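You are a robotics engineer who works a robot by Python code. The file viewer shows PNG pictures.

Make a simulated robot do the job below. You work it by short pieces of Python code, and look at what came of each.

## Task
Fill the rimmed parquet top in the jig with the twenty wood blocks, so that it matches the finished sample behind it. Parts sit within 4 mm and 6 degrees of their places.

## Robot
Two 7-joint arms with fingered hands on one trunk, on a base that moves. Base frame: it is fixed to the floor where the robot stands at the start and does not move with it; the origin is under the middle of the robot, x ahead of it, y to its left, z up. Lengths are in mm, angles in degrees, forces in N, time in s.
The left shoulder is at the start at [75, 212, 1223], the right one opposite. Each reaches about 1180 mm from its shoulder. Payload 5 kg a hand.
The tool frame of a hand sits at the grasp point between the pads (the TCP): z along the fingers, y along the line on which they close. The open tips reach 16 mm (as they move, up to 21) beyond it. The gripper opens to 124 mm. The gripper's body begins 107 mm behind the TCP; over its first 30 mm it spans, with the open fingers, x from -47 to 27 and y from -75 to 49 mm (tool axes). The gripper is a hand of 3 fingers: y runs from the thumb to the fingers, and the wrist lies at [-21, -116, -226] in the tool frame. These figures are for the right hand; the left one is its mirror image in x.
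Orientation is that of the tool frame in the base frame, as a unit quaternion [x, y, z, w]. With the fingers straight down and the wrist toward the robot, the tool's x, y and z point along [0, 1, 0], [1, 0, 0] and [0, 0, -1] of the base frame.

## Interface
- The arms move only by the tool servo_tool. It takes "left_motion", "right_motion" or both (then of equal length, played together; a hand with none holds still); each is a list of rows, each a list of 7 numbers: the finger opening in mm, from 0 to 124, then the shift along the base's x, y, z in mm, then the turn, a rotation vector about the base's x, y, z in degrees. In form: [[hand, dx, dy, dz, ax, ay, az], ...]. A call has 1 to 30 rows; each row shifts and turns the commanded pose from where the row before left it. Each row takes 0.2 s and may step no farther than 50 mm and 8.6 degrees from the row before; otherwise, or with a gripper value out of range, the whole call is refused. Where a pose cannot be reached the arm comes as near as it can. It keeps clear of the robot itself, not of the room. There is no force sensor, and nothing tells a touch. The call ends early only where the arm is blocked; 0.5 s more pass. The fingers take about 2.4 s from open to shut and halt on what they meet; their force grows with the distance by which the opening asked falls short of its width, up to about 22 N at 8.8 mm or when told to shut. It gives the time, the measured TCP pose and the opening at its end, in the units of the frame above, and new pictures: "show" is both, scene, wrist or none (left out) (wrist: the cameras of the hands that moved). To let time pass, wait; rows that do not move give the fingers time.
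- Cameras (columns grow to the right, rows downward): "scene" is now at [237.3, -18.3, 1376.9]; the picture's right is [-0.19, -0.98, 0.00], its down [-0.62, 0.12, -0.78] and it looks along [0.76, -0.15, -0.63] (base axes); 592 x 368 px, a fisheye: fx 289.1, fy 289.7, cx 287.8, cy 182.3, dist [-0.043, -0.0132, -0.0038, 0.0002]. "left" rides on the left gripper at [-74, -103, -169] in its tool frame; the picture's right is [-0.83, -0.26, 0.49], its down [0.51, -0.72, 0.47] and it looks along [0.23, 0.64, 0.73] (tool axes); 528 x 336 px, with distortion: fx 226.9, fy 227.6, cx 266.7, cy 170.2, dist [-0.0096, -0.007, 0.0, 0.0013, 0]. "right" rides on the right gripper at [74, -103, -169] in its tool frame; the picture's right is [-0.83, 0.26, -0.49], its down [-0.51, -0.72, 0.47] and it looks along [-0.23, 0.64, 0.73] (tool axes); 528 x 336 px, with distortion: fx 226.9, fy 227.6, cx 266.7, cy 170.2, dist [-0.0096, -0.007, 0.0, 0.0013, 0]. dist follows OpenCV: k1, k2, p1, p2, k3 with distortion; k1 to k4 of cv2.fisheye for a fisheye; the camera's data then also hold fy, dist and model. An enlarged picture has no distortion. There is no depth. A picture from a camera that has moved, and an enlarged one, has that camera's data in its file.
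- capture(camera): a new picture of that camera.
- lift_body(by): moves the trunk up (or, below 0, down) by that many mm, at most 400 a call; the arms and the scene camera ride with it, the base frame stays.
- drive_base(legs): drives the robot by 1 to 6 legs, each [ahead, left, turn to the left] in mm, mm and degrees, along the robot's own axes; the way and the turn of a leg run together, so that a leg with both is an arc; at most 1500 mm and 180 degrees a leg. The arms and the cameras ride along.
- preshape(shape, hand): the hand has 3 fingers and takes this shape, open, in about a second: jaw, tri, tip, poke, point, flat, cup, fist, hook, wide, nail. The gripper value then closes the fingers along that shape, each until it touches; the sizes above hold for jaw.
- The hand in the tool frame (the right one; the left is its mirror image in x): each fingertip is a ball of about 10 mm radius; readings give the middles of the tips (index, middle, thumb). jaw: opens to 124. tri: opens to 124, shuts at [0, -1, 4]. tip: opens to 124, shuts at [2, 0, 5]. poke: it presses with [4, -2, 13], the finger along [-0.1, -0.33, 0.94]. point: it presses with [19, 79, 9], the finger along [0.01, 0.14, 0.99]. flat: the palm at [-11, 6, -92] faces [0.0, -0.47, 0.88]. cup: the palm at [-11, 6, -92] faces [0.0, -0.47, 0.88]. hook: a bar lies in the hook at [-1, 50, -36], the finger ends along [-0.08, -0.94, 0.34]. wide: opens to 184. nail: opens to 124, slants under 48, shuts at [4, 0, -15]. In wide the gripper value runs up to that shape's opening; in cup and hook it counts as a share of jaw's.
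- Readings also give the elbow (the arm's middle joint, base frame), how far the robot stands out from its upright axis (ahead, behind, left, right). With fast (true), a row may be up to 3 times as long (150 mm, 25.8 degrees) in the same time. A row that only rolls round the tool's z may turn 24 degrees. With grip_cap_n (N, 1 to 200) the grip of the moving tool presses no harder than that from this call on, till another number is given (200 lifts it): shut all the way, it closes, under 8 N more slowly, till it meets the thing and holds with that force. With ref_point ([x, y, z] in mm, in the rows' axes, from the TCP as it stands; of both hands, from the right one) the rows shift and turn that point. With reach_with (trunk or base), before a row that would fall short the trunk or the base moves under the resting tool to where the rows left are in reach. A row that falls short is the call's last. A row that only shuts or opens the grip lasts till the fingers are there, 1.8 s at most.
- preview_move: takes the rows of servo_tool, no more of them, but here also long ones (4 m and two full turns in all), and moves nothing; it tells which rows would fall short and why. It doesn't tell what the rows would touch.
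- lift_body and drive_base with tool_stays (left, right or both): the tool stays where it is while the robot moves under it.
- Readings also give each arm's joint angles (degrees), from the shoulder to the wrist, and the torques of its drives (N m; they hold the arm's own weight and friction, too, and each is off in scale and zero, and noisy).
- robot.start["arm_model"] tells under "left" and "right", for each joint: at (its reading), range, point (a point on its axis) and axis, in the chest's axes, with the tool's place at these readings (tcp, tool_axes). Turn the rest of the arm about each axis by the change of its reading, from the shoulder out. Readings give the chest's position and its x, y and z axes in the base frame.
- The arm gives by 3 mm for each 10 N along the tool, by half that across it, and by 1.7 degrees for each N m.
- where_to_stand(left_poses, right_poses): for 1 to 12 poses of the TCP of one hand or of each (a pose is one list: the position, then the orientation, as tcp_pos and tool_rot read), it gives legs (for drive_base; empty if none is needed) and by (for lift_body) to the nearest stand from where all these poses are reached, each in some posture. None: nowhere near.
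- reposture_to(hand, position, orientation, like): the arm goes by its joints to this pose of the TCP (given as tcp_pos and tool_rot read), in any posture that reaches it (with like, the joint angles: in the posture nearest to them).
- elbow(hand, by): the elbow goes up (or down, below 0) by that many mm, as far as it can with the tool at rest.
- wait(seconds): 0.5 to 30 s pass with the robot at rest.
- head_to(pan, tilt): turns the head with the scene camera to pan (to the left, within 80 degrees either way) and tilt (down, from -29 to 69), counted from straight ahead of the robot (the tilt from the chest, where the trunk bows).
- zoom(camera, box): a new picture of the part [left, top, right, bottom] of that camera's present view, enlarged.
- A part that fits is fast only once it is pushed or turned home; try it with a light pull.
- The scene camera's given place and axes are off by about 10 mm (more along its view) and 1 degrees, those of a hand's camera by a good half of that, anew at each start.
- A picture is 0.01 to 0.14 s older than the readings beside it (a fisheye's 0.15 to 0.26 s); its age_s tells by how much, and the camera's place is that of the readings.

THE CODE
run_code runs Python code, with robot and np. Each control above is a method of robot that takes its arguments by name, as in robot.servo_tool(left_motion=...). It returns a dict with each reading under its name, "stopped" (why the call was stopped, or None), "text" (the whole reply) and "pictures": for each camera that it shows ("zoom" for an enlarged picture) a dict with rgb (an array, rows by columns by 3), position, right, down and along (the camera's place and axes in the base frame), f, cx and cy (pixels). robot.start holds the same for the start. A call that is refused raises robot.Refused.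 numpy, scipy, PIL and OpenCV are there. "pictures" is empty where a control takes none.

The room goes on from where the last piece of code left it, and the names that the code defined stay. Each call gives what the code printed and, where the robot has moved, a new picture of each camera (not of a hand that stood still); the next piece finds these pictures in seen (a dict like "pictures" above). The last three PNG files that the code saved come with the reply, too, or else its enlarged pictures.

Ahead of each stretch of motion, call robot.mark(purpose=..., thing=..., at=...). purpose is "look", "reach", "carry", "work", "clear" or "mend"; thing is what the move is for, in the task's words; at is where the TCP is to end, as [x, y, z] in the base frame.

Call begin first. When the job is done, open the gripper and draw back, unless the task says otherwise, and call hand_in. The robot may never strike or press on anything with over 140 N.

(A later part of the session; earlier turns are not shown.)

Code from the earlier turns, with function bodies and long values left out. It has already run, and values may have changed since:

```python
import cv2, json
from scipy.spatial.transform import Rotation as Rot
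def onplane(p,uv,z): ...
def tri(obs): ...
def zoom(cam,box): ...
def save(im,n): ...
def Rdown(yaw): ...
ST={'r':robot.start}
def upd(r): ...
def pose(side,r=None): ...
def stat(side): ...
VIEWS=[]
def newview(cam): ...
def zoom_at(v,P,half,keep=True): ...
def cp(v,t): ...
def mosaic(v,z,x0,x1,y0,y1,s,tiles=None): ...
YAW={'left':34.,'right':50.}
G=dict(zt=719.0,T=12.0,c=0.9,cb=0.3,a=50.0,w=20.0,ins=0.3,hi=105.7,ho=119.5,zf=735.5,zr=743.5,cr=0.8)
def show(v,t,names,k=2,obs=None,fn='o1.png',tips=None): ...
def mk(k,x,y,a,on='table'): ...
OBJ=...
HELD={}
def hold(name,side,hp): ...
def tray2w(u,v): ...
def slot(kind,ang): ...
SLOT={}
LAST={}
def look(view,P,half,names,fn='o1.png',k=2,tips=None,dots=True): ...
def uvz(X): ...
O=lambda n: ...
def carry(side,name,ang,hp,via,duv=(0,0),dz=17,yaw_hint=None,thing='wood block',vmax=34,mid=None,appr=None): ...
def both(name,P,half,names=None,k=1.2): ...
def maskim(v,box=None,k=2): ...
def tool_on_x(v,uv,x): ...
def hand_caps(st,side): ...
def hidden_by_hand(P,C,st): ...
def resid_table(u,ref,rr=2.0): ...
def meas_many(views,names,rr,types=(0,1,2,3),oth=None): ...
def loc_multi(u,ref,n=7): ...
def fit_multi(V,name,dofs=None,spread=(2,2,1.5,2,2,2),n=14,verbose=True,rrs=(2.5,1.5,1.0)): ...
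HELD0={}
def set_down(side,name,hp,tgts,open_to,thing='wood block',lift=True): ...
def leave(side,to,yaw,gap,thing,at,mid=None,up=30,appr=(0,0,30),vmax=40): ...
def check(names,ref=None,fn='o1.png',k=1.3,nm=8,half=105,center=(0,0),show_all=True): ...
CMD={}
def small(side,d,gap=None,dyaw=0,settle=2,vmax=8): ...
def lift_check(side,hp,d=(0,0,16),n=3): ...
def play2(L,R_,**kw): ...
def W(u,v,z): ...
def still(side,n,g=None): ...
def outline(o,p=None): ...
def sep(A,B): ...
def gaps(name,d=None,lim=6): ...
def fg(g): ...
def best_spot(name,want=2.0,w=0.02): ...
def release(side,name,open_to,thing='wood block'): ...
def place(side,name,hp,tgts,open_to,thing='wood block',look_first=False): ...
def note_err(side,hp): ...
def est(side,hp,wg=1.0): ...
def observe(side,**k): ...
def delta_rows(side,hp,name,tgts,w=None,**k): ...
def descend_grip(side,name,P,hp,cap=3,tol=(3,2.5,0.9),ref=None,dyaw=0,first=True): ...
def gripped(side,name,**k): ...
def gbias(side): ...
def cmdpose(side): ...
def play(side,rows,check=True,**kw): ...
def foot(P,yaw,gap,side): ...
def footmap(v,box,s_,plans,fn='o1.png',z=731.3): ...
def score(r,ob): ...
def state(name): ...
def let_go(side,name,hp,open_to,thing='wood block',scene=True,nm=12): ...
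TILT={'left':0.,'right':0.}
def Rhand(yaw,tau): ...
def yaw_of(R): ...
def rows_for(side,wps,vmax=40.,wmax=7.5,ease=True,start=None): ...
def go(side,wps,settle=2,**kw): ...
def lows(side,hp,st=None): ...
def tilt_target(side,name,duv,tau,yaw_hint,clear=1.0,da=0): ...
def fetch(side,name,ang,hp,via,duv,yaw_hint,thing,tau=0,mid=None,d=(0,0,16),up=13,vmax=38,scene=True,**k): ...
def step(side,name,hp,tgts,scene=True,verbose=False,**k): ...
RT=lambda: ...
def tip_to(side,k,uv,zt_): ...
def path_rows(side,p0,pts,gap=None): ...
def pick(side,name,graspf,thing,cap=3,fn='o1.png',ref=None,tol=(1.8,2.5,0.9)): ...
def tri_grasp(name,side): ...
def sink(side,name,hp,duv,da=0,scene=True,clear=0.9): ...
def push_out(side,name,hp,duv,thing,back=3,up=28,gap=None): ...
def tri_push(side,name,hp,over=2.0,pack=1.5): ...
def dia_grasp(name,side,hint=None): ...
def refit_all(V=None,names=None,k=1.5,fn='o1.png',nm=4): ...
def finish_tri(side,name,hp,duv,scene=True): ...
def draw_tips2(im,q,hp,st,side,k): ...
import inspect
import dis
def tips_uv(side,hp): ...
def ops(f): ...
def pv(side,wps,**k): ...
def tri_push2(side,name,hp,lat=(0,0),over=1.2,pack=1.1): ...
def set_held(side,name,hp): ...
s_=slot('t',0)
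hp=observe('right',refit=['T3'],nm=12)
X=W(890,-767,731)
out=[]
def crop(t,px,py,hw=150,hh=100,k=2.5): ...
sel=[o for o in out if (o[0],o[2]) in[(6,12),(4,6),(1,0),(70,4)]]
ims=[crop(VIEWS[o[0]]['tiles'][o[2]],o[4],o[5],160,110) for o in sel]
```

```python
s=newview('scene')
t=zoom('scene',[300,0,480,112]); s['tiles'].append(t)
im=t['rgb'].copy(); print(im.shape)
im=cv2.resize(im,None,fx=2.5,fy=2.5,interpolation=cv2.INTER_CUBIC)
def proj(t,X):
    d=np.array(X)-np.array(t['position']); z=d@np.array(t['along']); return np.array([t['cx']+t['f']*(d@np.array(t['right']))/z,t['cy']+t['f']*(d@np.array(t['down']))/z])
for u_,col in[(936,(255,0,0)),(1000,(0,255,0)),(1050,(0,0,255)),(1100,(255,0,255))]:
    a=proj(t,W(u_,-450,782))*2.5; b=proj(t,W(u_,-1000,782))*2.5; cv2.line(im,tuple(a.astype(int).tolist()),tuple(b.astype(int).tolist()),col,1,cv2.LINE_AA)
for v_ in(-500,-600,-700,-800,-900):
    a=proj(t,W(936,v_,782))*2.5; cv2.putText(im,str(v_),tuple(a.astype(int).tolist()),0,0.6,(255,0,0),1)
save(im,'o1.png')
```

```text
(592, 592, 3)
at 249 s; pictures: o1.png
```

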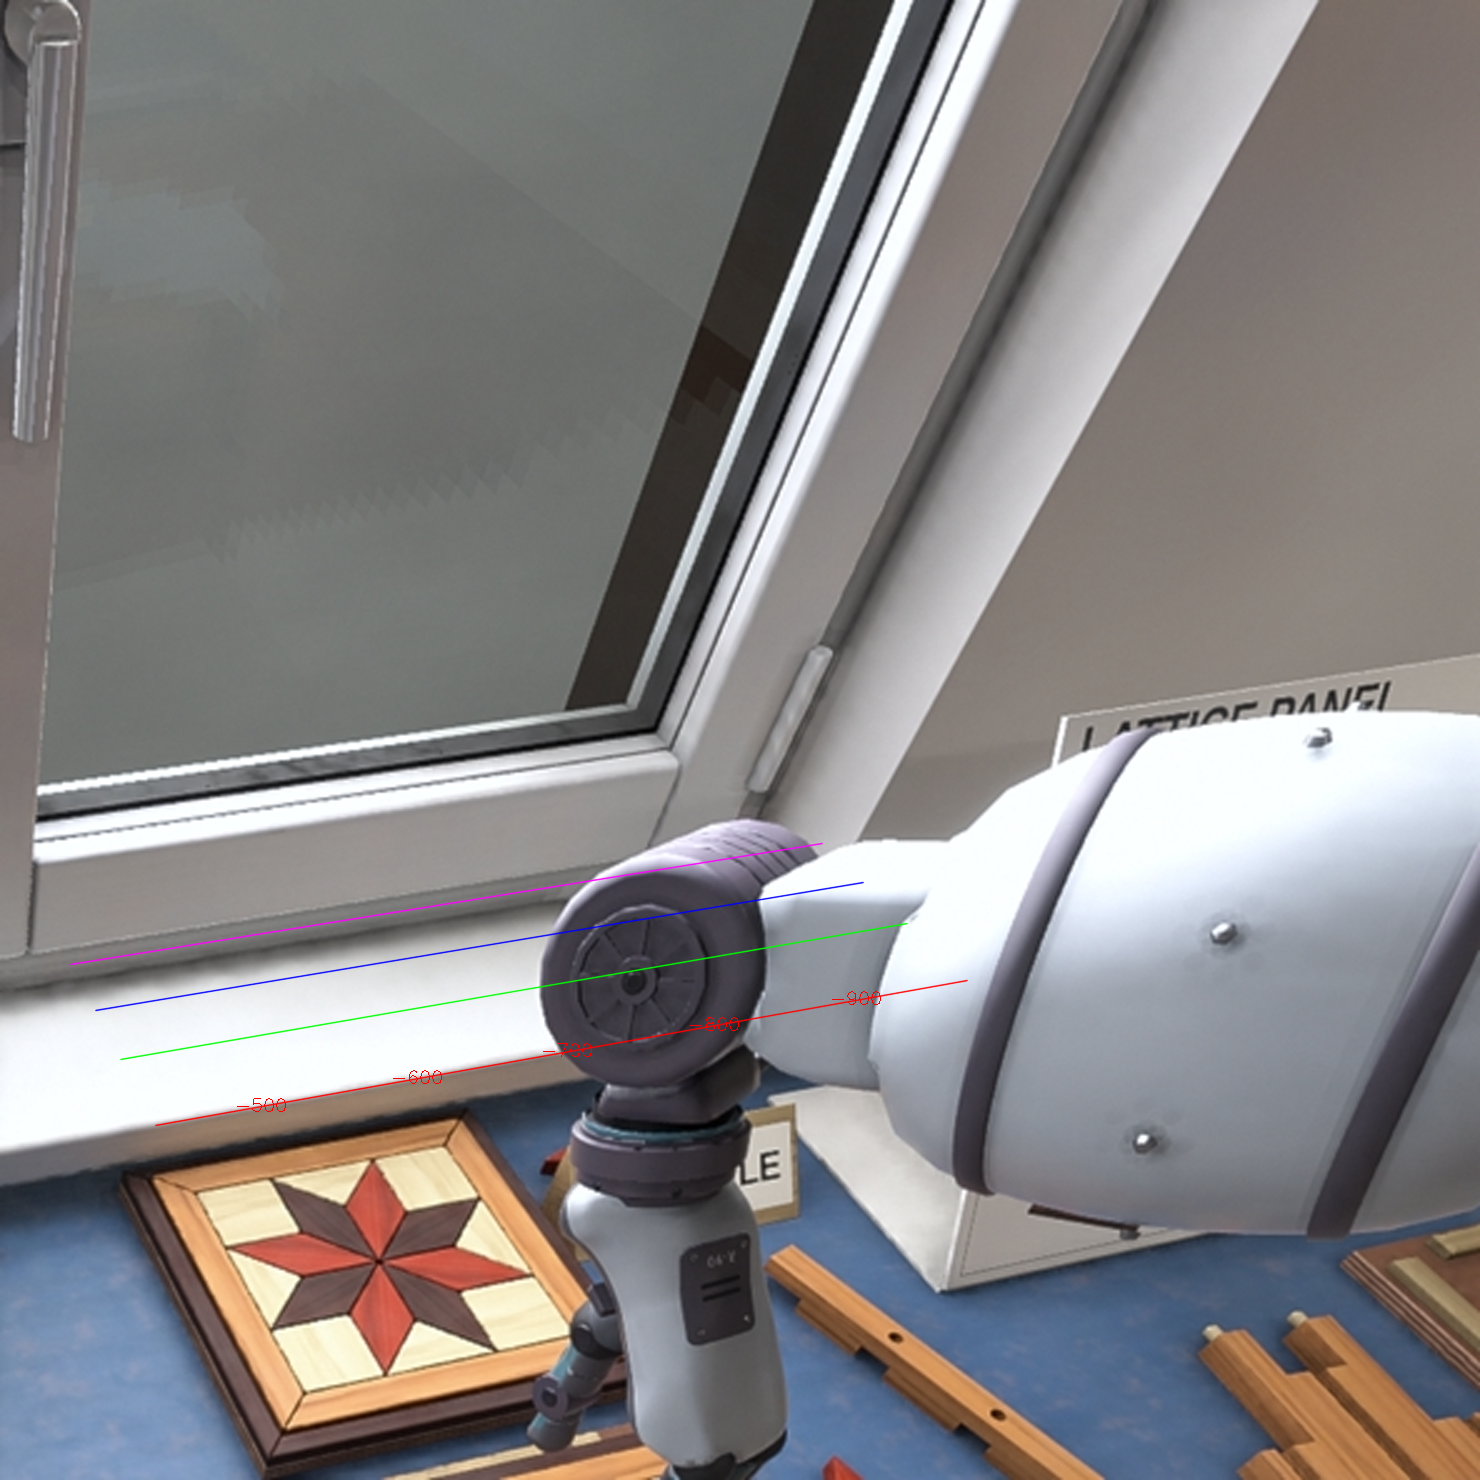

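```python
def pvlong(side,wps,start=None):
    p,R=start or cmdpose(side); y=YAW[side]; rows=[]
    for q,yw_,g,tau in wps:
        n=max(1,int(np.ceil(abs(yw_-y)/45)),int(np.ceil(np.linalg.norm(q-p)/150))); p0=p.copy(); y0=y
        for i in range(1,n+1):
            pi=p0+(q-p0)*i/n; Ri=Rhand(y0+(yw_-y0)*i/n,tau)
            rows.append([float(g),*map(float,pi-p),*map(float,np.degrees(Rot.from_matrix(Ri@R.T).as_rotvec()))]); p,R=pi,Ri
        y=yw_
    return len(rows),robot.preview_move(**{side+'_motion':rows})['text'].split('\n')[0][:420]
print(YAW['right'],ST['r']['stands out'],ST['r']['trunk travel left (down, up)'],ST['r']['chest position'],ST['r']['robot x, y, heading'])
Pg=W(890,-767,737)
for yw_ in(-79,-70,-60):
    print(yw_,pvlong('right',[(W(640,-569,860),60,80,0),(W(780,-660,860),yw_,80,0),(Pg+[0,0,90],yw_,80,0),(Pg,yw_,80,0)]))
q=Rot.from_matrix(Rdown(-79)).as_quat().tolist()
print(robot.where_to_stand(right_poses=[[*map(float,Pg),*q],[*map(float,Pg+[0,0,90]),*q]])['text'])
```

```text
194.03857769591093 [761.0, 265.0, 765.0, 677.0] [-418.0, 145.0] [134.4, -78.8, 1232.2] [78.6, -79.3, 0.1]
-79 (10, 'every row is in reach')
-70 (9, 'every row is in reach')
-60 (9, 'every row is in reach')
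legs: [[150.0, -75.0, 0.0]]
by: 0.0
at 249 s; pictures: scene
```

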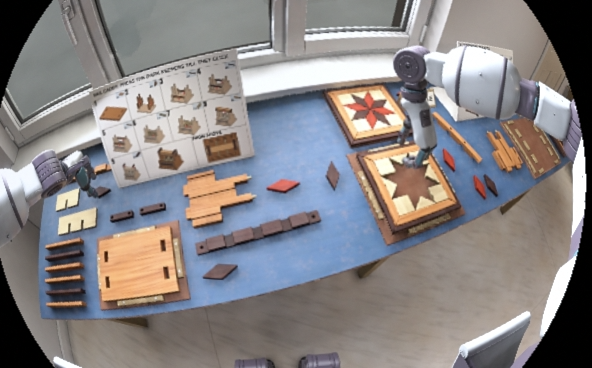

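```python
e=np.array([np.cos(np.radians(-15)),np.sin(np.radians(-15)),-0.3]); e/=np.linalg.norm(e)
for ex in(10,20,30,45,60,80):
    print(ex,pvlong('right',[(W(640,-569,860),60,80,0),(W(780,-660,860),-79,80,0),(Pg+[0,0,90],-79,80,0),(Pg+e*ex,-79,80,0)]))
for yw_ in(-85,-95,-105):
    print(yw_,pvlong('right',[(W(640,-569,860),60,80,0),(W(780,-660,860),-79,80,0),(Pg+[0,0,90],-79,80,0),(Pg,yw_,80,0)]))
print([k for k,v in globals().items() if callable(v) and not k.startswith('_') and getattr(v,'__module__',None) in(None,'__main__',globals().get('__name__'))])
```

```text
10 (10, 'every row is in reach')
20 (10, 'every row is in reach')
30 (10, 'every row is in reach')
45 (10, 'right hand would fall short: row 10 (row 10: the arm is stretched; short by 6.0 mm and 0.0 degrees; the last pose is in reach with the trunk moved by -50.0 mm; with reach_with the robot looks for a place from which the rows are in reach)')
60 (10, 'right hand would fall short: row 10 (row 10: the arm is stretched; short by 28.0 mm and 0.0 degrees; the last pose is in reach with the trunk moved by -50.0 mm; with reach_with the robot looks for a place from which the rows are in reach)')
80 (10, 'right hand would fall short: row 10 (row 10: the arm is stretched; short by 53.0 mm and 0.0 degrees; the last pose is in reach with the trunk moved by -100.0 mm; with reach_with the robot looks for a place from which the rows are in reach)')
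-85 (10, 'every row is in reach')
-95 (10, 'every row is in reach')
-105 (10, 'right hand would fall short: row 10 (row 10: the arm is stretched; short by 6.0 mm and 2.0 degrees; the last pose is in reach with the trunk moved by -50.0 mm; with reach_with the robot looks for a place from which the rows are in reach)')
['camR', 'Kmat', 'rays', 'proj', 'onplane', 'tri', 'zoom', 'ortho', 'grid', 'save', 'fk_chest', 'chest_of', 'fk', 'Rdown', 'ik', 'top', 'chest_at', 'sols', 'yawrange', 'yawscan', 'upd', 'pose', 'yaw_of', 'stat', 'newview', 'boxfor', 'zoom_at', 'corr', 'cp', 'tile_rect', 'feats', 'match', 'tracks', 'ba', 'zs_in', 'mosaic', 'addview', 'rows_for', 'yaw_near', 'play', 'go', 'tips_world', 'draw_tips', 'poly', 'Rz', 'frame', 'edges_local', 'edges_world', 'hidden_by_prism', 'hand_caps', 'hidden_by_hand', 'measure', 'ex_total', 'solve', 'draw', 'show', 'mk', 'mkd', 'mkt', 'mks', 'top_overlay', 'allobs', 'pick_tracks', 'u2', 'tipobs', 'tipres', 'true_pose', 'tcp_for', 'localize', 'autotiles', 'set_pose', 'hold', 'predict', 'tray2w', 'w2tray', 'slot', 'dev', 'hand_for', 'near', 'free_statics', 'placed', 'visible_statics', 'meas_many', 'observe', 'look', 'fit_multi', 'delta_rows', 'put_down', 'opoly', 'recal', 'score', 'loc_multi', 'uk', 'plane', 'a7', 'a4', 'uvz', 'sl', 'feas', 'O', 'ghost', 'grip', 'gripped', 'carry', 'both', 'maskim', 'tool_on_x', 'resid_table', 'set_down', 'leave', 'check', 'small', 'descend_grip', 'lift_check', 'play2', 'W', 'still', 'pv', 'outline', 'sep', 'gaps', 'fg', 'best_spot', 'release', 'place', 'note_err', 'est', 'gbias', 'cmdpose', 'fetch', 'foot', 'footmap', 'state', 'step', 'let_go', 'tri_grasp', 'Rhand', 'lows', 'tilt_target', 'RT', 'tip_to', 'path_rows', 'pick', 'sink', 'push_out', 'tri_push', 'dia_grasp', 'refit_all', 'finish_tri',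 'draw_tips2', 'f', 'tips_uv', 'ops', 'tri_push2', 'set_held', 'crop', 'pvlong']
at 249 s; pictures: scene
```

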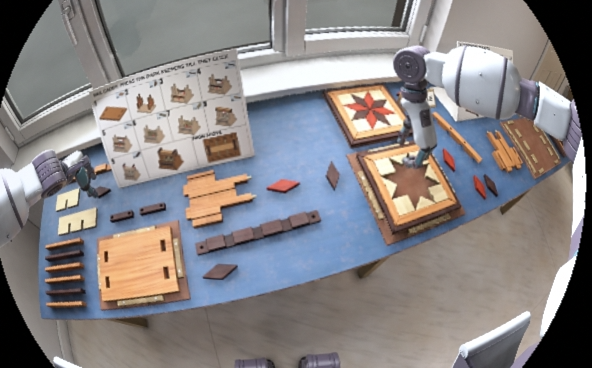

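```python
import linecache,re,gc,types
hits=[]
for k,v in linecache.cache.items():
    if len(v)==4 and str(k).startswith('code'):
        src=''.join(v[2])
        for m in re.finditer(r'def proj\(',src): hits.append((k,src[m.start():m.start()+700]))
for h_ in hits: print(h_[0]); print(h_[1]); print('---')
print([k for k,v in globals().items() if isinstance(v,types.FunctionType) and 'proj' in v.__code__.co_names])
```

```text
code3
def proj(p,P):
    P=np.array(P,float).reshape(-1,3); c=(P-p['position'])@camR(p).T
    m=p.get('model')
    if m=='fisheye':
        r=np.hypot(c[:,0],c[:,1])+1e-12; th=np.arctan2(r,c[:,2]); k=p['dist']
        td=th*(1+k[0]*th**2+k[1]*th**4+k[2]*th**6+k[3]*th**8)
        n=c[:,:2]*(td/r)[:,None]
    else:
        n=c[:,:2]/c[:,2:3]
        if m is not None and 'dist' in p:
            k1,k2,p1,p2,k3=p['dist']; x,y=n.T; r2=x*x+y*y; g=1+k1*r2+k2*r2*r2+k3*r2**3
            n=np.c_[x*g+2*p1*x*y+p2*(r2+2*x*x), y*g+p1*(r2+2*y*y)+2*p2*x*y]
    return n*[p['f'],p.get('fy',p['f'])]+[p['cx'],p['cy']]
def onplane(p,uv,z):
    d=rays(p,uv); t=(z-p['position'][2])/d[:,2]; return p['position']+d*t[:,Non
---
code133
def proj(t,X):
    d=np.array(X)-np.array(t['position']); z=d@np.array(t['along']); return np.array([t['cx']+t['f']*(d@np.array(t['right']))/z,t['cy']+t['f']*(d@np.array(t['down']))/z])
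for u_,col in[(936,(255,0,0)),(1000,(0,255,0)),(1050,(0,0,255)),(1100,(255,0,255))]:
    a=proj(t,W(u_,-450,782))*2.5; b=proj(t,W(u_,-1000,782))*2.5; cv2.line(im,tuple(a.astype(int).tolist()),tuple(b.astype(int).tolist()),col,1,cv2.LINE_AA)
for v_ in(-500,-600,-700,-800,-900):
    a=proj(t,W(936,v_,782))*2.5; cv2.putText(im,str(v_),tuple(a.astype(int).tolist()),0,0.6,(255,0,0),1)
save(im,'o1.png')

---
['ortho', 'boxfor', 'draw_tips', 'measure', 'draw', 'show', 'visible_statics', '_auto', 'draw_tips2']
at 249 s; pictures: none, as the robot has not moved
```

```python
src=''.join(linecache.cache['code3'][2]); a_=src.index('def proj('); b_=src.index('def onplane(')
exec(src[a_:b_])
print(proj(s['base'],[[700,-400,740]]))
mine={'out','s','e','w','r','h','g','f','crop','pv','keep','sel','ims','t','im','d','d1','tgt','st','b','q','X','P','Pt','Pg','ex','hits','src','duv','ops','cands','yw','name_','z','px','py','i','v','o','a','m','k','col'}
def globs(co):
    r_=set(i.argval for i in dis.get_instructions(co) if i.opname=='LOAD_GLOBAL')
    for c in co.co_consts:
        if hasattr(c,'co_code'): r_|=globs(c)
    return r_
for k_,v_ in list(globals().items()):
    if isinstance(v_,types.FunctionType) and v_.__globals__ is globals():
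        x_=globs(v_.__code__)&mine
        if x_: print(k_,x_)
```

```text
[[394.8 168.7]]
zs_in {'g', 'X'}
at 249 s; pictures: none, as the robot has not moved
```

```python
st=cmdpose('right'); print(uvz(st[0]))
wR4=[(st[0]+[0,-5,22],190,36,10),(W(650,-600,845),120,45,0),(W(700,-640,850),30,60,0),(W(800,-700,850),-50,75,0),(W(884,-757,828),-79,80,0)]
rows=rows_for('right',wR4,start=st,vmax=40,wmax=8.3); print(len(rows))
print(pvlong('right',wR4))
R_=np.array(rows); print(R_.round(1))
```

```text
[ 616.7 -572.7  791.3]
37
(8, 'every row is in reach')
[[ 35.4   0.3  -3.3  14.4  -0.3   1.3  -3.1]
 [ 36.8   3.   -3.   10.3  -0.2   1.5  -6.9]
 [ 37.8   4.3  -1.7   3.6   0.    1.1  -7.9]
 [ 38.8   4.3  -1.7   3.6   0.2   1.1  -7.9]
 [ 39.8   4.3  -1.7   3.6   0.3   1.1  -7.9]
 [ 40.9   4.3  -1.7   3.6   0.5   1.   -7.9]
 [ 41.9   4.3  -1.7   3.6   0.6   1.   -7.9]
 [ 42.9   4.3  -1.7   3.6   0.7   0.9  -7.9]
 [ 43.9   4.3  -1.7   3.6   0.8   0.8  -7.9]
 [ 45.    4.4  -1.8   3.1   0.8   0.5  -8. ]
 [ 46.3   4.9  -2.5   1.1   0.2   0.1  -8. ]
 [ 47.6   5.1  -2.7   0.4   0.   -0.   -8.1]
 [ 49.    5.1  -2.7   0.4   0.   -0.   -8.1]
 [ 50.3   5.1  -2.7   0.4   0.   -0.   -8.1]
 [ 51.6   5.1  -2.7   0.4   0.   -0.   -8.1]
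 [ 53.    5.1  -2.7   0.4   0.   -0.   -8.1]
 [ 54.3   5.1  -2.7   0.4   0.   -0.   -8.1]
 [ 55.7   5.1  -2.7   0.4   0.   -0.   -8.1]
 [ 57.    5.1  -2.7   0.4   0.   -0.   -8.1]
 [ 58.4   5.1  -2.7   0.4   0.   -0.   -8.1]
 [ 59.7   5.6  -2.8   0.4   0.   -0.   -8.1]
 [ 61.2   9.3  -3.6   0.1   0.   -0.   -8.1]
 [ 62.7  11.1  -4.    0.    0.   -0.   -8.1]
 [ 64.2  11.1  -4.    0.    0.   -0.   -8.1]
 [ 65.7  11.1  -4.    0.    0.   -0.   -8.1]
 [ 67.3  11.1  -4.    0.    0.   -0.   -8.1]
 [ 68.8  11.1  -4.    0.    0.   -0.   -8.1]
 [ 70.3  11.1  -4.    0.    0.   -0.   -8.1]
 [ 71.8  11.1  -4.    0.    0.   -0.   -8.1]
 [ 73.3  11.1  -4.    0.    0.   -0.   -8.1]
 [ 74.8  13.   -4.9  -0.8   0.   -0.   -8.1]
 [ 76.2  22.4  -9.3  -4.7   0.   -0.   -8.1]
 [ 77.6  26.  -11.   -6.1   0.    0.   -8.1]
 [ 78.7  20.8  -8.8  -4.9   0.    0.   -6.5]
 [ 79.5  13.5  -5.7  -3.2   0.    0.   -4.2]
 [ 79.9   7.4  -3.1  -1.7   0.    0.   -2.3]
 [ 80.    2.6  -1.1  -0.6   0.    0.   -0.8]]
at 249 s; pictures: scene
```

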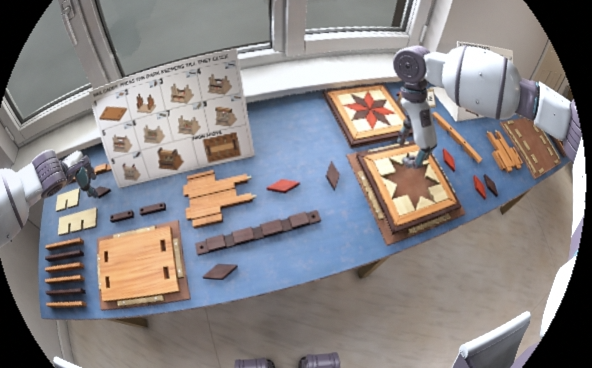

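```python
robot.mark(purpose='reach',thing='red diamond block behind the sign',at=W(890,-759,737).tolist())
play('right',rows[:21]); TILT['right']=0
stat('right')
play('right',rows[21:]+still('right',2,80.0))
stat('right')
v=newview('right'); t=zoom_at(v,W(890,-767,731),75); save(cv2.resize(t['rgb'],None,fx=2,fy=2,interpolation=cv2.INTER_CUBIC),'o1.png')
```

```text
moved [ 94.6 -49.6  59. ] asked [ 94.3 -49.2  58.6] off cmd [ 2.   0.7 -0.6]
right p [ 808.2 -492.5  850.6] yaw 31.59 z [0.006, 0.006, -1.0] gap 58.8 jaw tips [[9.6, 39.3, 4.6], [-16.1, 39.8, 5.1], [0.6, -41.1, 3.2]] q [121.1, 72.0, -111.7, 99.4, 92.1, -33.8, -6.6] elb [335.8, -733.7, 1219.6] t 254.0
   moved [205.2 -79.6 -23. ] asked [203.7 -79.6 -21.9] off cmd [ 3.5  0.7 -1.8]
right p [1013.4 -572.1  827.6] yaw -78.75 z [0.002, 0.002, -1.0] gap 78.6 jaw tips [[8.8, 49.4, 4.9], [-16.4, 49.0, 4.6], [-0.3, -49.4, 3.3]] q [113.0, 37.2, -104.5, 54.3, 59.7, -79.7, 104.6] elb [553.8, -552.2, 1176.6] t 257.6
at 258 s; pictures: scene, right, o1.png
```

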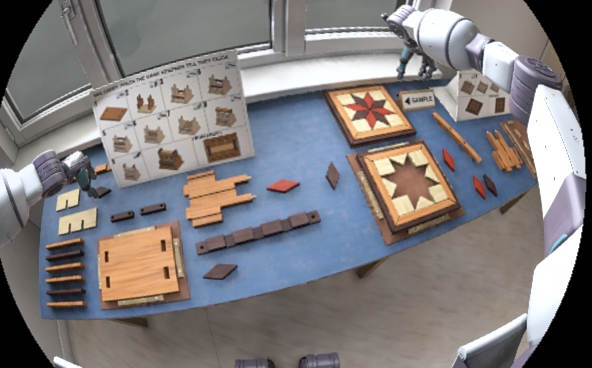

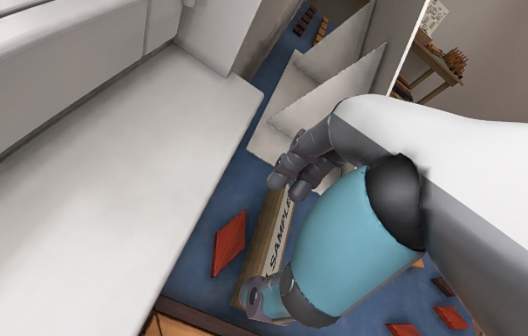

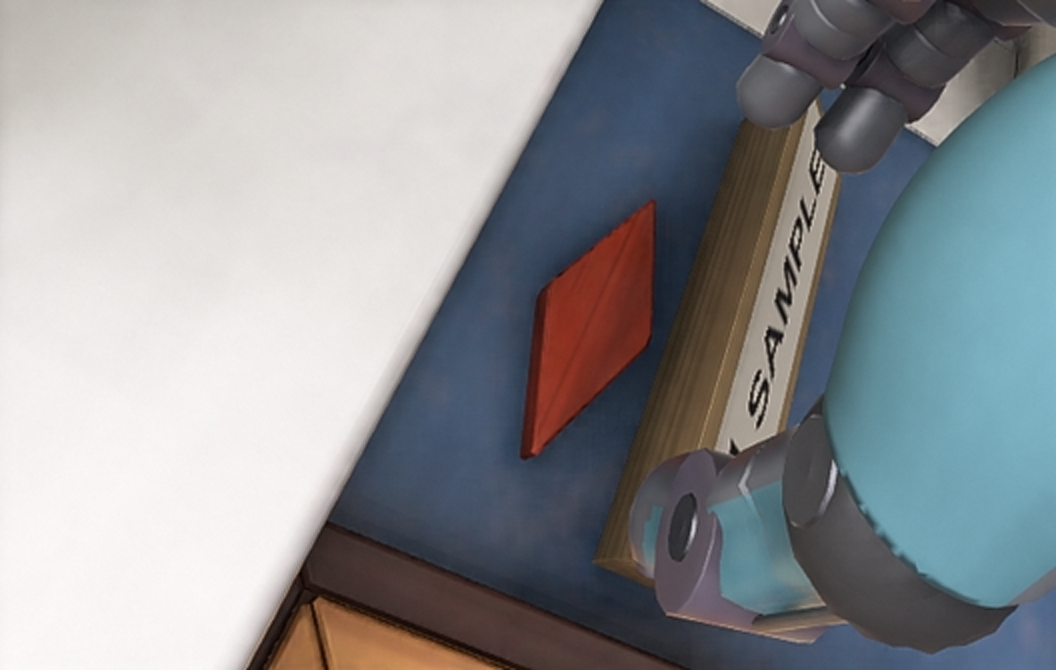

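```python
tc=cp(v,t)
def uv_(px,z,tt=None,k=2): return uvz(onplane(tt or tc,np.array([px])/k,z)[0])
print('cam',uvz(np.array(tc['position'])))
for nm_,px,z in[('R4 right tip top',(653,200),731.5),('R4 far obtuse top',(545,292),731.5),('R4 near obtuse top',(652,338),731.5),('R4 left tip top',(532,458),731.5),
   ('sign back bottom left',(594,560),719.3),('sign back bottom right',(744,121),719.3),('sign top a',(716,450),772),('sign top b',(810,100),772),
   ('sill a',(330,517),778),('sill b',(602,0),778),('sample top edge a',(310,570),743),('sample top edge b',(590,668),743),('sample bottom edge a',(328,522),719.3),('sample bottom edge b',(680,665),719.3)]:
    print(nm_,uv_(px,z).round(1))
```

```text
cam [ 954.8 -667.8  983.2]
R4 right tip top [ 888.1 -811.1  731.5]
R4 far obtuse top [ 908.8 -766.2  731.5]
R4 near obtuse top [ 872.1 -768.4  731.5]
R4 left tip top [ 893.2 -723.6  731.5]
sign back bottom left [ 862.5 -709.2  719.3]
sign back bottom right [ 861.9 -868.9  719.3]
sign top a [ 859.3 -733.8  772. ]
sign top b [ 860.3 -850.8  772. ]
sill a [ 937.7 -689.   778. ]
sill b [ 938.6 -836.7  778. ]
sample top edge a [ 933.2 -682.2  743. ]
sample top edge b [ 862.9 -684.5  743. ]
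sample bottom edge a [ 932.6 -694.   719.3]
sample bottom edge b [ 828.7 -694.3  719.3]
at 258 s; pictures: none, as the robot has not moved
```

```python
c_=W(890.5,-767.3,0); OBJ['R4']=mk('d',c_[0],c_[1],-82.2)
hp=observe('right',refit=['R4'],nm=14,scene=False)
print(uvz(np.r_[OBJ['R4']['p'][:2],0]),OBJ['R4']['p'][2]-11.17,uvz(hp[0]),hp[0]-CMD['right'])
look(LAST['V'][0],[*OBJ['R4']['p'][:2],731],60,['R4'],'o1.png',k=2)
```

```text
view 156 right ex [0.0, -0.0, -0.0, -0.0, 0.3, -0.0] ref 0/0 {'R4': '43/50'}
 hand [1013.4 -571.7  827.5] yaw -78.76 tilt [0.002, 0.003] true-cmd [ 3.5  1.1 -1.9]
  nb {}
  R4 [1022.3, -580.9, -82.2] sd [0.96, 0.95, 0.2]  
[ 890.7 -767.6    0. ] -93.40574901390806 [ 883.7 -756.9  827.5] [ 3.5  1.1 -1.9]
at 258 s; pictures: o1.png
```

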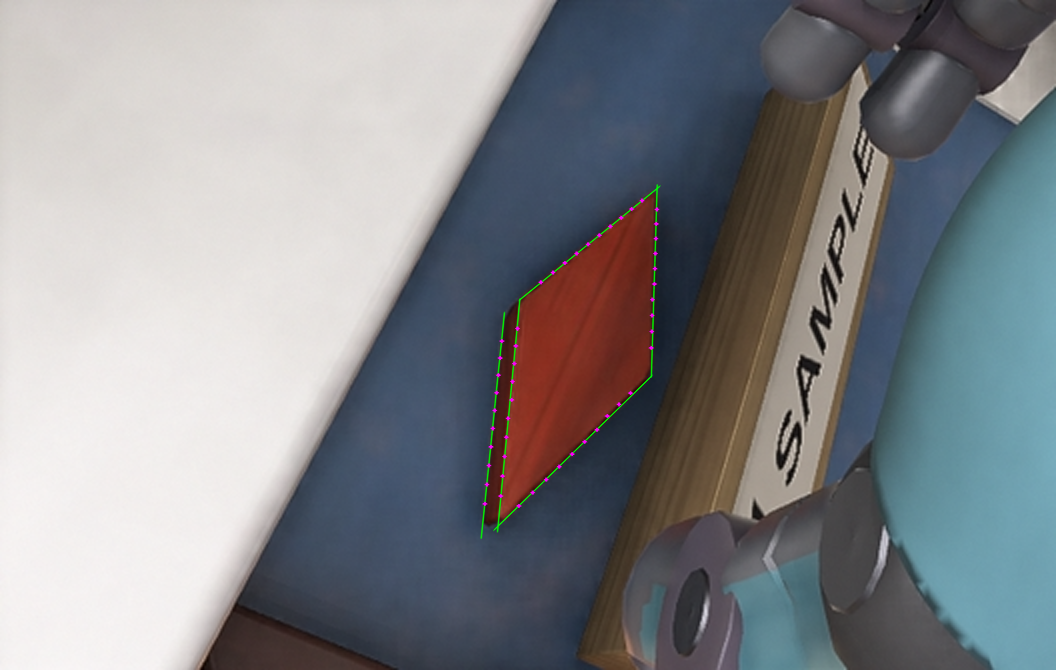

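```python
def tips_tab(side,hp):
    tp=np.array(ST['r'][side+'_fingertips'],float); return np.array([uvz(p) for p in hp[0]+tp@hp[1].T])
def r4_target(z):
    o=OBJ['R4']['p']; ax=np.array([np.cos(np.radians(o[2])),np.sin(np.radians(o[2])),0]); th=np.array([o[0],o[1],0])-ax*(44.3+12.3)
    q=th-pose('right')[1]@np.array([-0.3,-53.7,0]); q[2]=z; return q
P4=r4_target(G['zt']+17.8); print(uvz(P4))
robot.mark(purpose='reach',thing='red diamond block behind the sign',at=P4.tolist())
d=r4_target(794)-hp[0]
play('right',[[84.,*map(float,d*0.35),0,0,0],[87.,*map(float,d*0.4),0,0,0],[87.,*map(float,d*0.25),0,0,0]]+still('right',2,87.))
hp=observe('right',refit=['R4'],nm=10,scene=False)
print(uvz(np.r_[OBJ['R4']['p'][:2],0]),uvz(hp[0]),uvz(r4_target(0)),tips_tab('right',hp).round(1),ST['r']['right_finger_gap'])
look(LAST['V'][0],[*OBJ['R4']['p'][:2],731],75,['R4'],'o1.png',k=2)
```

```text
[ 894.4 -764.8  737.1]
   moved [ 11.6  -6.5 -33.8] asked [ 12.1  -5.7 -33.5] off cmd [ 3.  -0.1 -2.1]
 view 157 right ex [0.0, -0.0, 0.0, 0.3, 0.0, -0.3] ref 0/0 {'R4': '44/50'}
 hand [1025.4 -578.5  793.5] yaw -78.74 tilt [0.002, 0.003] true-cmd [ 3.4 -0.  -2.4]
  nb {}
  R4 [1021.7, -580.9, -82.2] sd [0.93, 0.93, 0.2]  
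[ 890.1 -767.6    0. ] [ 894.1 -765.9  793.5] [ 893.8 -764.8    0. ] [[ 903.4 -818.6  788.1]
 [ 878.3 -818.9  788.4]
 [ 894.4 -711.4  789.5]] 87.2
at 259 s; pictures: scene, right, o1.png
```

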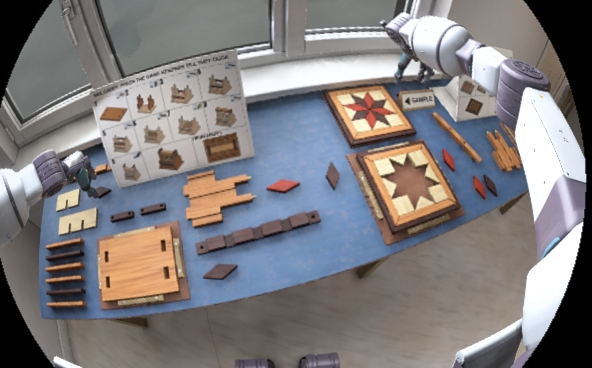

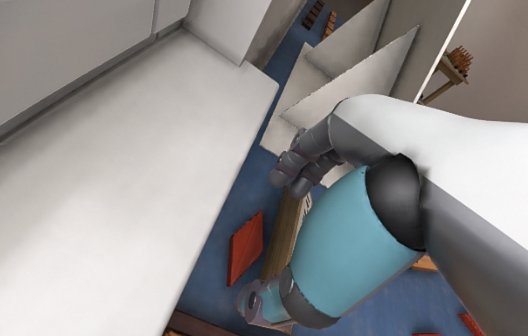

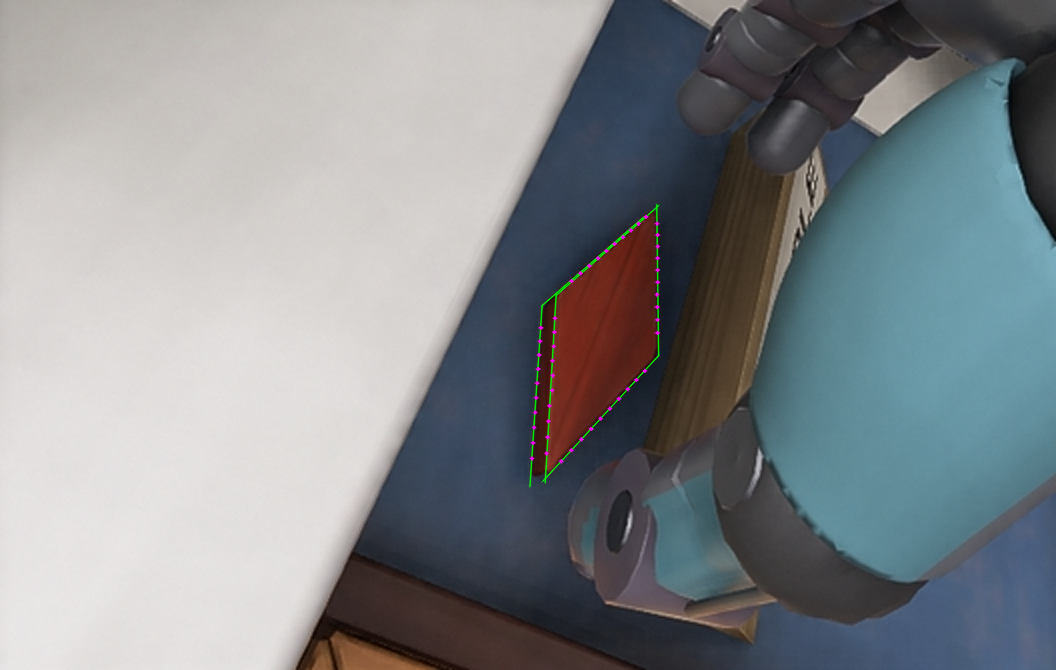

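```python
d=r4_target(755)-hp[0]+W(0,-0.8,0)
play('right',[[87.,*map(float,d*k_),0,0,0] for k_ in(0.2,0.3,0.3,0.2)]+still('right',2,87.))
hp=observe('right',refit=['R4'],nm=10,scene=False)
print(uvz(np.r_[OBJ['R4']['p'][:2],0]),uvz(hp[0]),uvz(r4_target(0)),tips_tab('right',hp).round(1),ST['r']['right_finger_gap'])
look(LAST['V'][0],[*OBJ['R4']['p'][:2],731],75,['R4'],'o1.png',k=2)
```

```text
moved [ -0.5   0.7 -38.6] asked [ -0.4   0.3 -38.5] off cmd [ 2.9  0.4 -2.2]
 view 158 right ex [0.1, -0.0, -0.0, -0.1, 0.6, -2.2] ref 0/0 {'R4': '45/50'}
 hand [1024.4 -576.9  752.8] yaw -78.77 tilt [0.002, 0.005] true-cmd [ 2.8  1.3 -4.6]
  nb {}
  R4 [1022.0, -582.2, -82.1] sd [0.91, 0.9, 0.2]  
[ 890.2 -768.9    0. ] [ 893.5 -764.2  752.8] [ 893.8 -766.     0. ] [[ 902.7 -816.8  747.3]
 [ 877.6 -817.2  747.6]
 [ 893.9 -709.6  748.9]] 87.3
at 260 s; pictures: scene, right, o1.png
```

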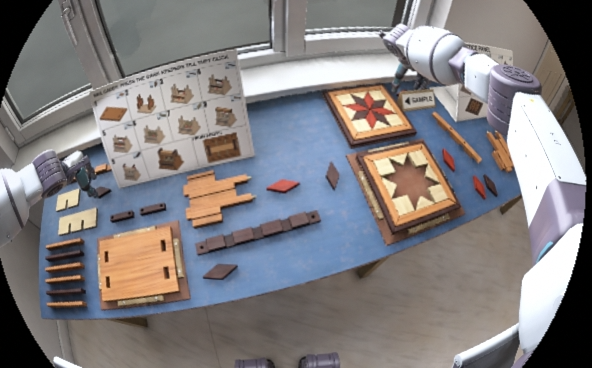

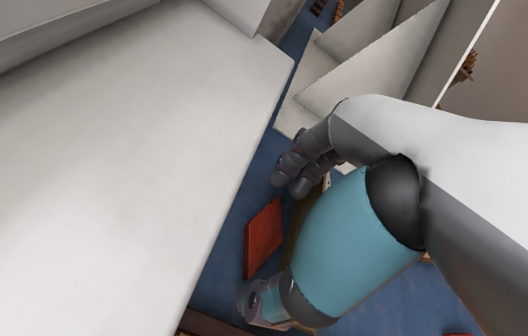

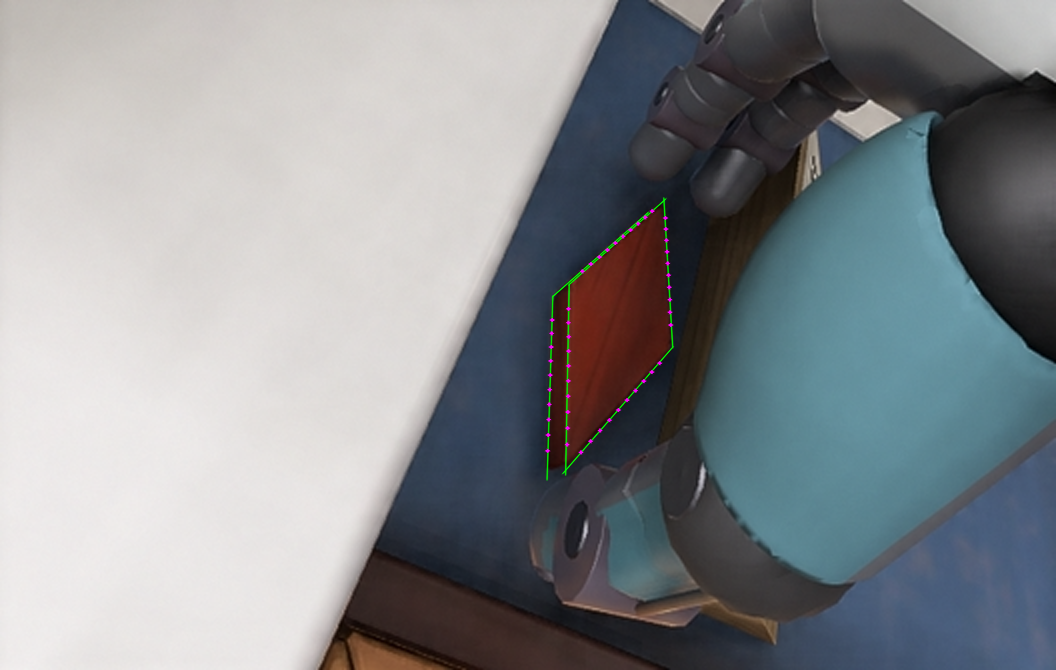

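```python
d=W(0.3,-1.2,0)+[0,0,-16.6]
play('right',[[87.,*map(float,d*k_),0,0,0] for k_ in(0.4,0.35,0.25)]+still('right',2,87.))
hp=observe('right',refit=['R4'],nm=10,scene=False)
print(uvz(np.r_[OBJ['R4']['p'][:2],0]),uvz(hp[0]),uvz(r4_target(0)),tips_tab('right',hp).round(1),ST['r']['right_finger_gap'],ST['r']['right_fingertips'],pose('right')[0])
look(LAST['V'][0],[*OBJ['R4']['p'][:2],731],70,['R4'],'o1.png',k=2)
```

```text
moved [  1.2  -0.6 -16.9] asked [  0.5  -1.1 -16.6] off cmd [ 3.6  0.9 -2.5]
 view 159 right ex [0.1, -0.0, -0.0, -0.3, 0.1, -1.1] ref 0/0 {'R4': '44/46'}
 hand [1025.4 -578.3  737.1] yaw -78.76 tilt [0.002, 0.003] true-cmd [ 3.2  1.1 -3.7]
  nb {}
  R4 [1022.7, -582.3, -82.2] sd [0.9, 0.9, 0.2]  
[ 890.8 -769.1    0. ] [ 894.2 -765.7  737.1] [ 894.5 -766.3    0. ] [[ 903.4 -818.3  731.6]
 [ 878.3 -818.7  732. ]
 [ 894.5 -711.1  733.1]] 87.3 [[9.1, 52.7, 5.3], [-16.0, 53.0, 4.9], [0.4, -54.5, 4.1]] [1025.7 -578.5  738.3]
at 261 s; pictures: scene, right, o1.png
```

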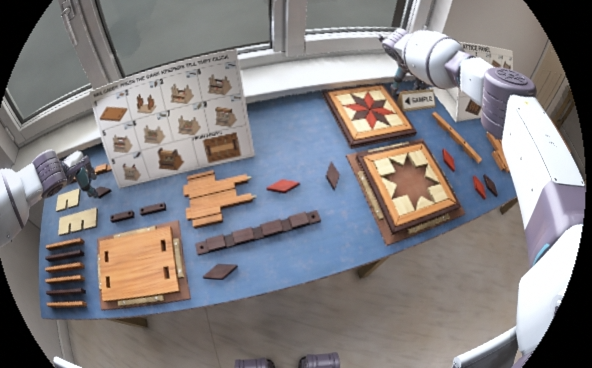

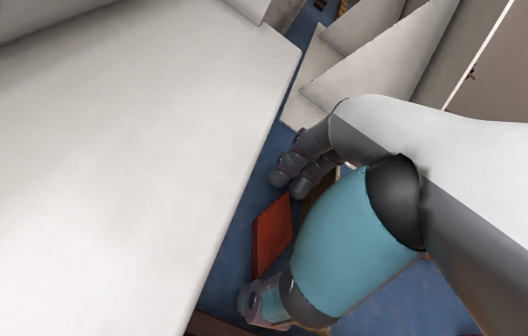

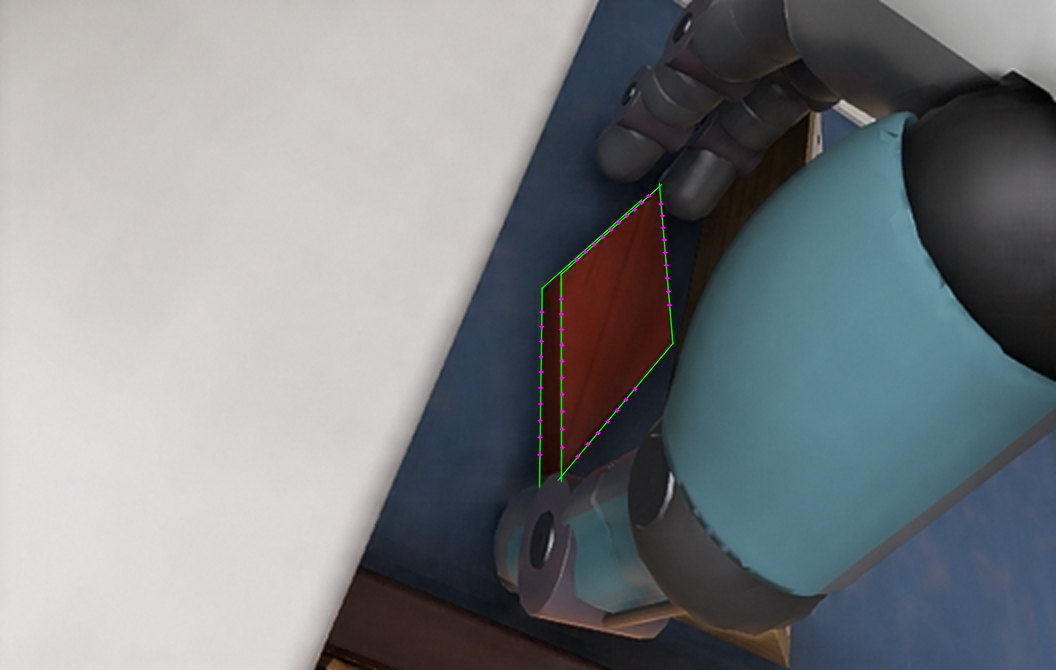

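```python
d=W(-1.0,2.0,0)
play('right',[[82.,0,0,0,0,0,0],[78.,*map(float,d),0,0,0],[0.,0,0,0,0,0,0],[0.,0,0,0,0,0,0]],grip_cap_n=3); stat('right')
hp=observe('right',refit=['R4'],nm=12,scene=False)
print(uvz(np.r_[OBJ['R4']['p'][:2],0]),uvz(hp[0]),tips_tab('right',hp).round(1))
look(LAST['V'][0],[*OBJ['R4']['p'][:2],731],65,['R4'],'o1.png',k=2)
```

```text
moved [-1.4  1.2  0.2] asked [-1.4  1.8  0. ] off cmd [ 3.5  0.3 -2.3]
right p [1024.3 -577.3  738.5] yaw -79.22 z [0.002, 0.002, -1.0] gap 66.5 jaw tips [[9.5, 39.5, 5.0], [-16.2, 38.3, 5.1], [-0.3, -49.9, 4.4]] q [106.1, 31.2, -104.6, 42.0, 59.7, -72.5, 103.4] elb [571.2, -507.4, 1124.6] t 263.0
 view 160 right ex [-0.0, -0.0, -0.0, -0.4, -1.1, -0.8] ref 0/0 {'R4': '38/42'}
 hand [1023.9 -578.6  737.8] yaw -79.22 tilt [0.002, 0.001] true-cmd [ 3.2 -1.  -3. ]
  nb {}
  R4 [1023.6, -579.8, -80.5] sd [0.9, 0.9, 0.24]  
[ 892.2 -766.8    0. ] [ 892.7 -765.6  737.8] [[ 902.  -805.2  732.8]
 [ 876.3 -803.8  732.6]
 [ 892.7 -715.7  733.5]]
at 263 s; pictures: scene, right, o1.png
```

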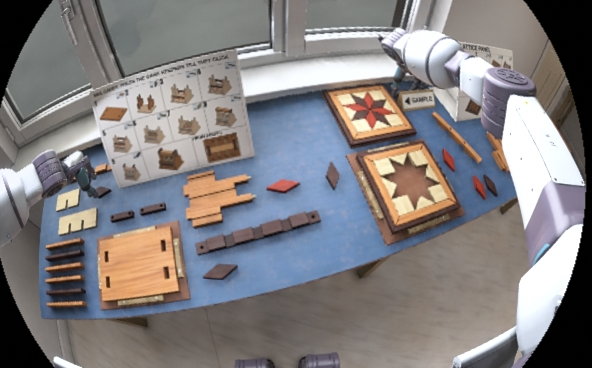

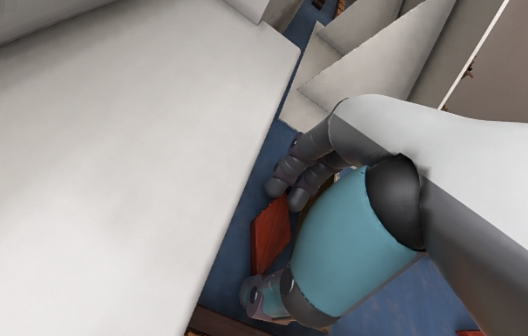

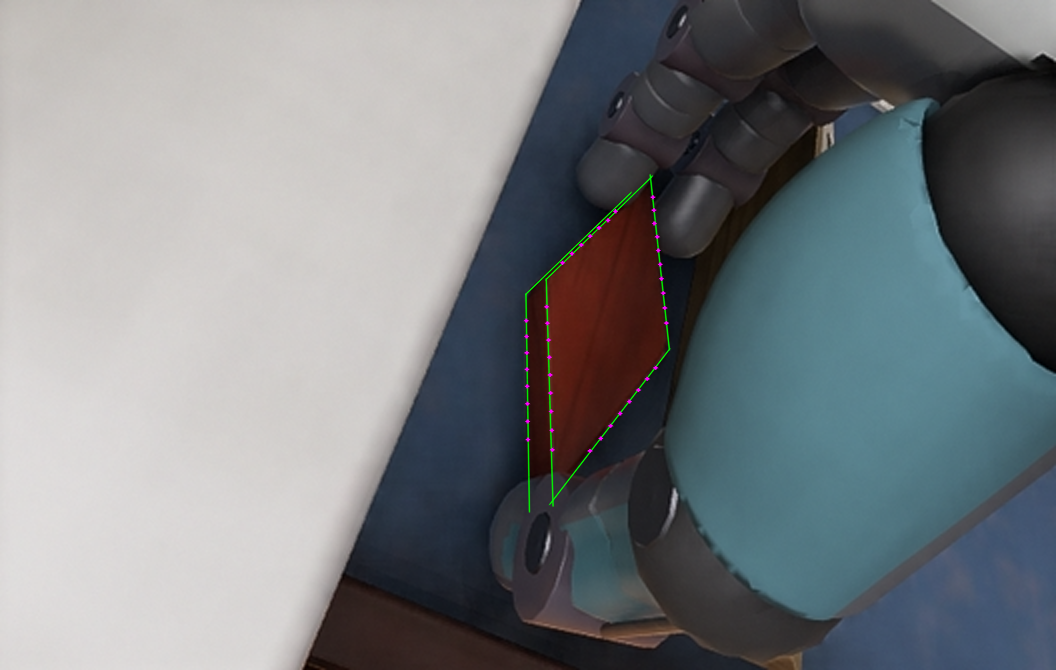

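```python
hold('R4','right',hp); HELD0['R4']=HELD['right']; print(HELD['right'][1]); SLOT['R4']=157.5
robot.mark(purpose='carry',thing='red diamond block',at=[*map(float,tray2w(*slot('d',157.5)[:2])),760.0])
d=np.array([*W(1.0,-1.0,0)[:2],22.])
play('right',[[0.,*map(float,d*k_),0,0,0] for k_ in(0.12,0.22,0.33,0.33)]+still('right',2,0.)); stat('right')
hp=observe('right',nm=10,scene=False)
look(LAST['V'][0],[*OBJ['R4']['p'][:2],750],65,['R4'],'o1.png',k=2)
```

```text
[-0.6  1.2 18.5]
   moved [ 0.8 -1.7 23.1] asked [ 1.2 -0.8 22. ] off cmd [ 3.2 -0.6 -1.2]
right p [1025.1 -579.   761.6] yaw -79.22 z [0.002, 0.002, -1.0] gap 38.0 jaw tips [[9.3, 19.4, 5.6], [-14.4, 11.2, 5.1], [-0.1, -48.8, 3.2]] q [107.6, 32.6, -103.9, 44.4, 59.3, -74.3, 103.2] elb [567.3, -518.1, 1135.6] t 264.7
 view 161 right ex [-0.0, 0.1, -0.0, -0.9, 0.1, 0.3] ref 0/0 {'R4': '6/9'}
 hand [1024.  -578.9  762. ] yaw -79.25 tilt [0.001, 0.002] true-cmd [ 2.1 -0.5 -0.8]
  nb {}
  R4 [1026.7, -580.3, -80.5, 743.0, -0.7, -0.1] sd [0.96, 1.0, 0.66, 0.59, 1.39, 1.45] dev [394.58, -216.41, -69.05] over floor 5.9
  in hand [ 2.4  1.9 19. ] {'rim': -262.2}
at 266 s; pictures: scene, right, o1.png
```

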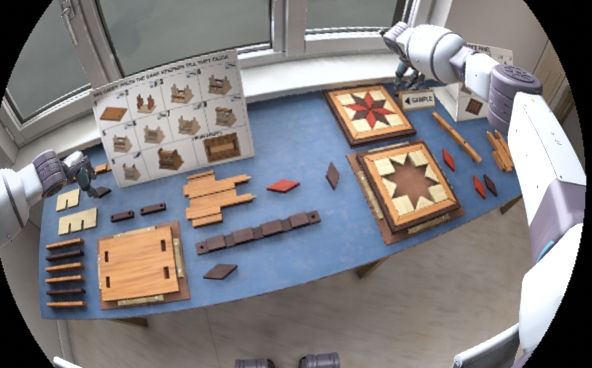

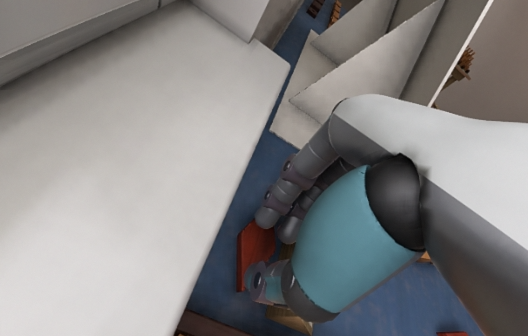

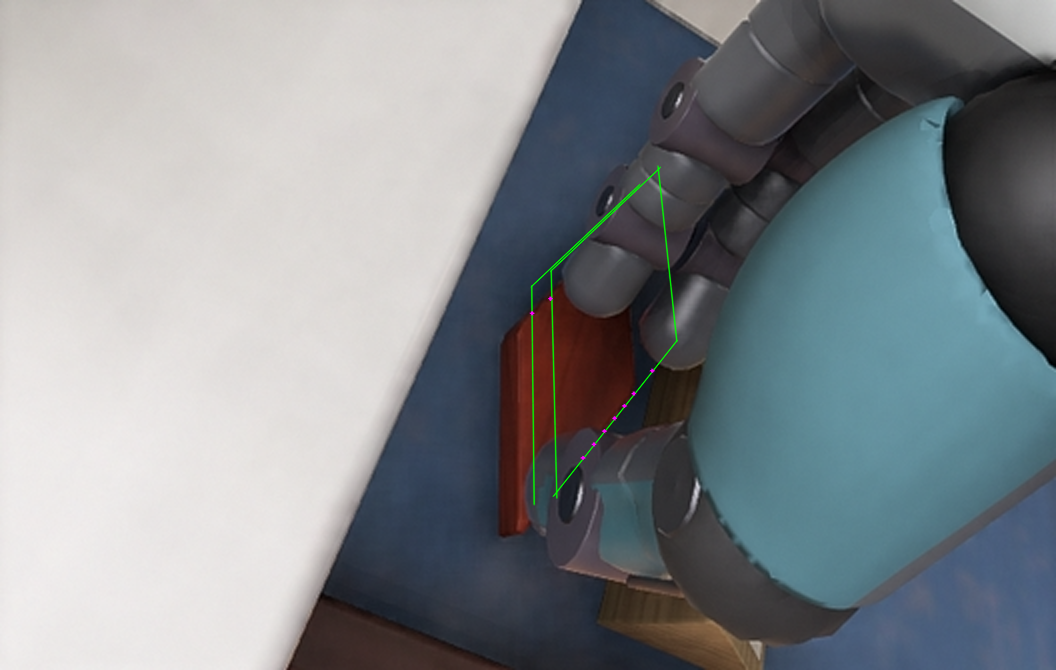

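```python
HELD.pop('right',None); c_=W(892,-767,0); OBJ['R4']=mk('d',c_[0],c_[1],-80.5)
r=upd(robot.capture(camera='right')) if False else None
stat('right')
hp=observe('right',refit=['R4'],nm=20,scene=True)
print(uvz(np.r_[OBJ['R4']['p'][:2],0]),OBJ['R4']['p'][2]-11.17,uvz(hp[0]),tips_tab('right',hp).round(1))
both('R4',[*OBJ['R4']['p'][:2],731],70,k=1.6)
```

```text
right p [1025.1 -579.   761.6] yaw -79.22 z [0.002, 0.002, -1.0] gap 38.0 jaw tips [[9.3, 19.4, 5.6], [-14.4, 11.2, 5.1], [-0.1, -48.8, 3.2]] q [107.6, 32.6, -103.9, 44.4, 59.3, -74.3, 103.2] elb [567.3, -518.1, 1135.6] t 264.7
 view 162 right ex [0.0, -0.0, 0.0, 0.3, -0.0, 0.1] ref 0/0 {'R4': '15/23'}
 view 163 scene ex [-0.0, 0.0, 0.0, -0.1, 0.8, 0.0] ref 125/130 {'R4': '20/28'}
 hand [1025.5 -579.   761.6] yaw -79.21 tilt [0.002, 0.002] true-cmd [ 3.5 -0.6 -1.2]
  nb {}
  R4 [1023.8, -575.9, -81.0] sd [0.41, 0.56, 0.43] dev [392.57, -211.52, -69.65] 
[ 893.1 -763.     0. ] -92.21643457607979 [ 894.1 -766.4  761.6] [[ 903.3 -785.8  756. ]
 [ 879.7 -777.5  756.4]
 [ 894.4 -717.6  758.5]]
at 266 s; pictures: none, as the robot has not moved
```

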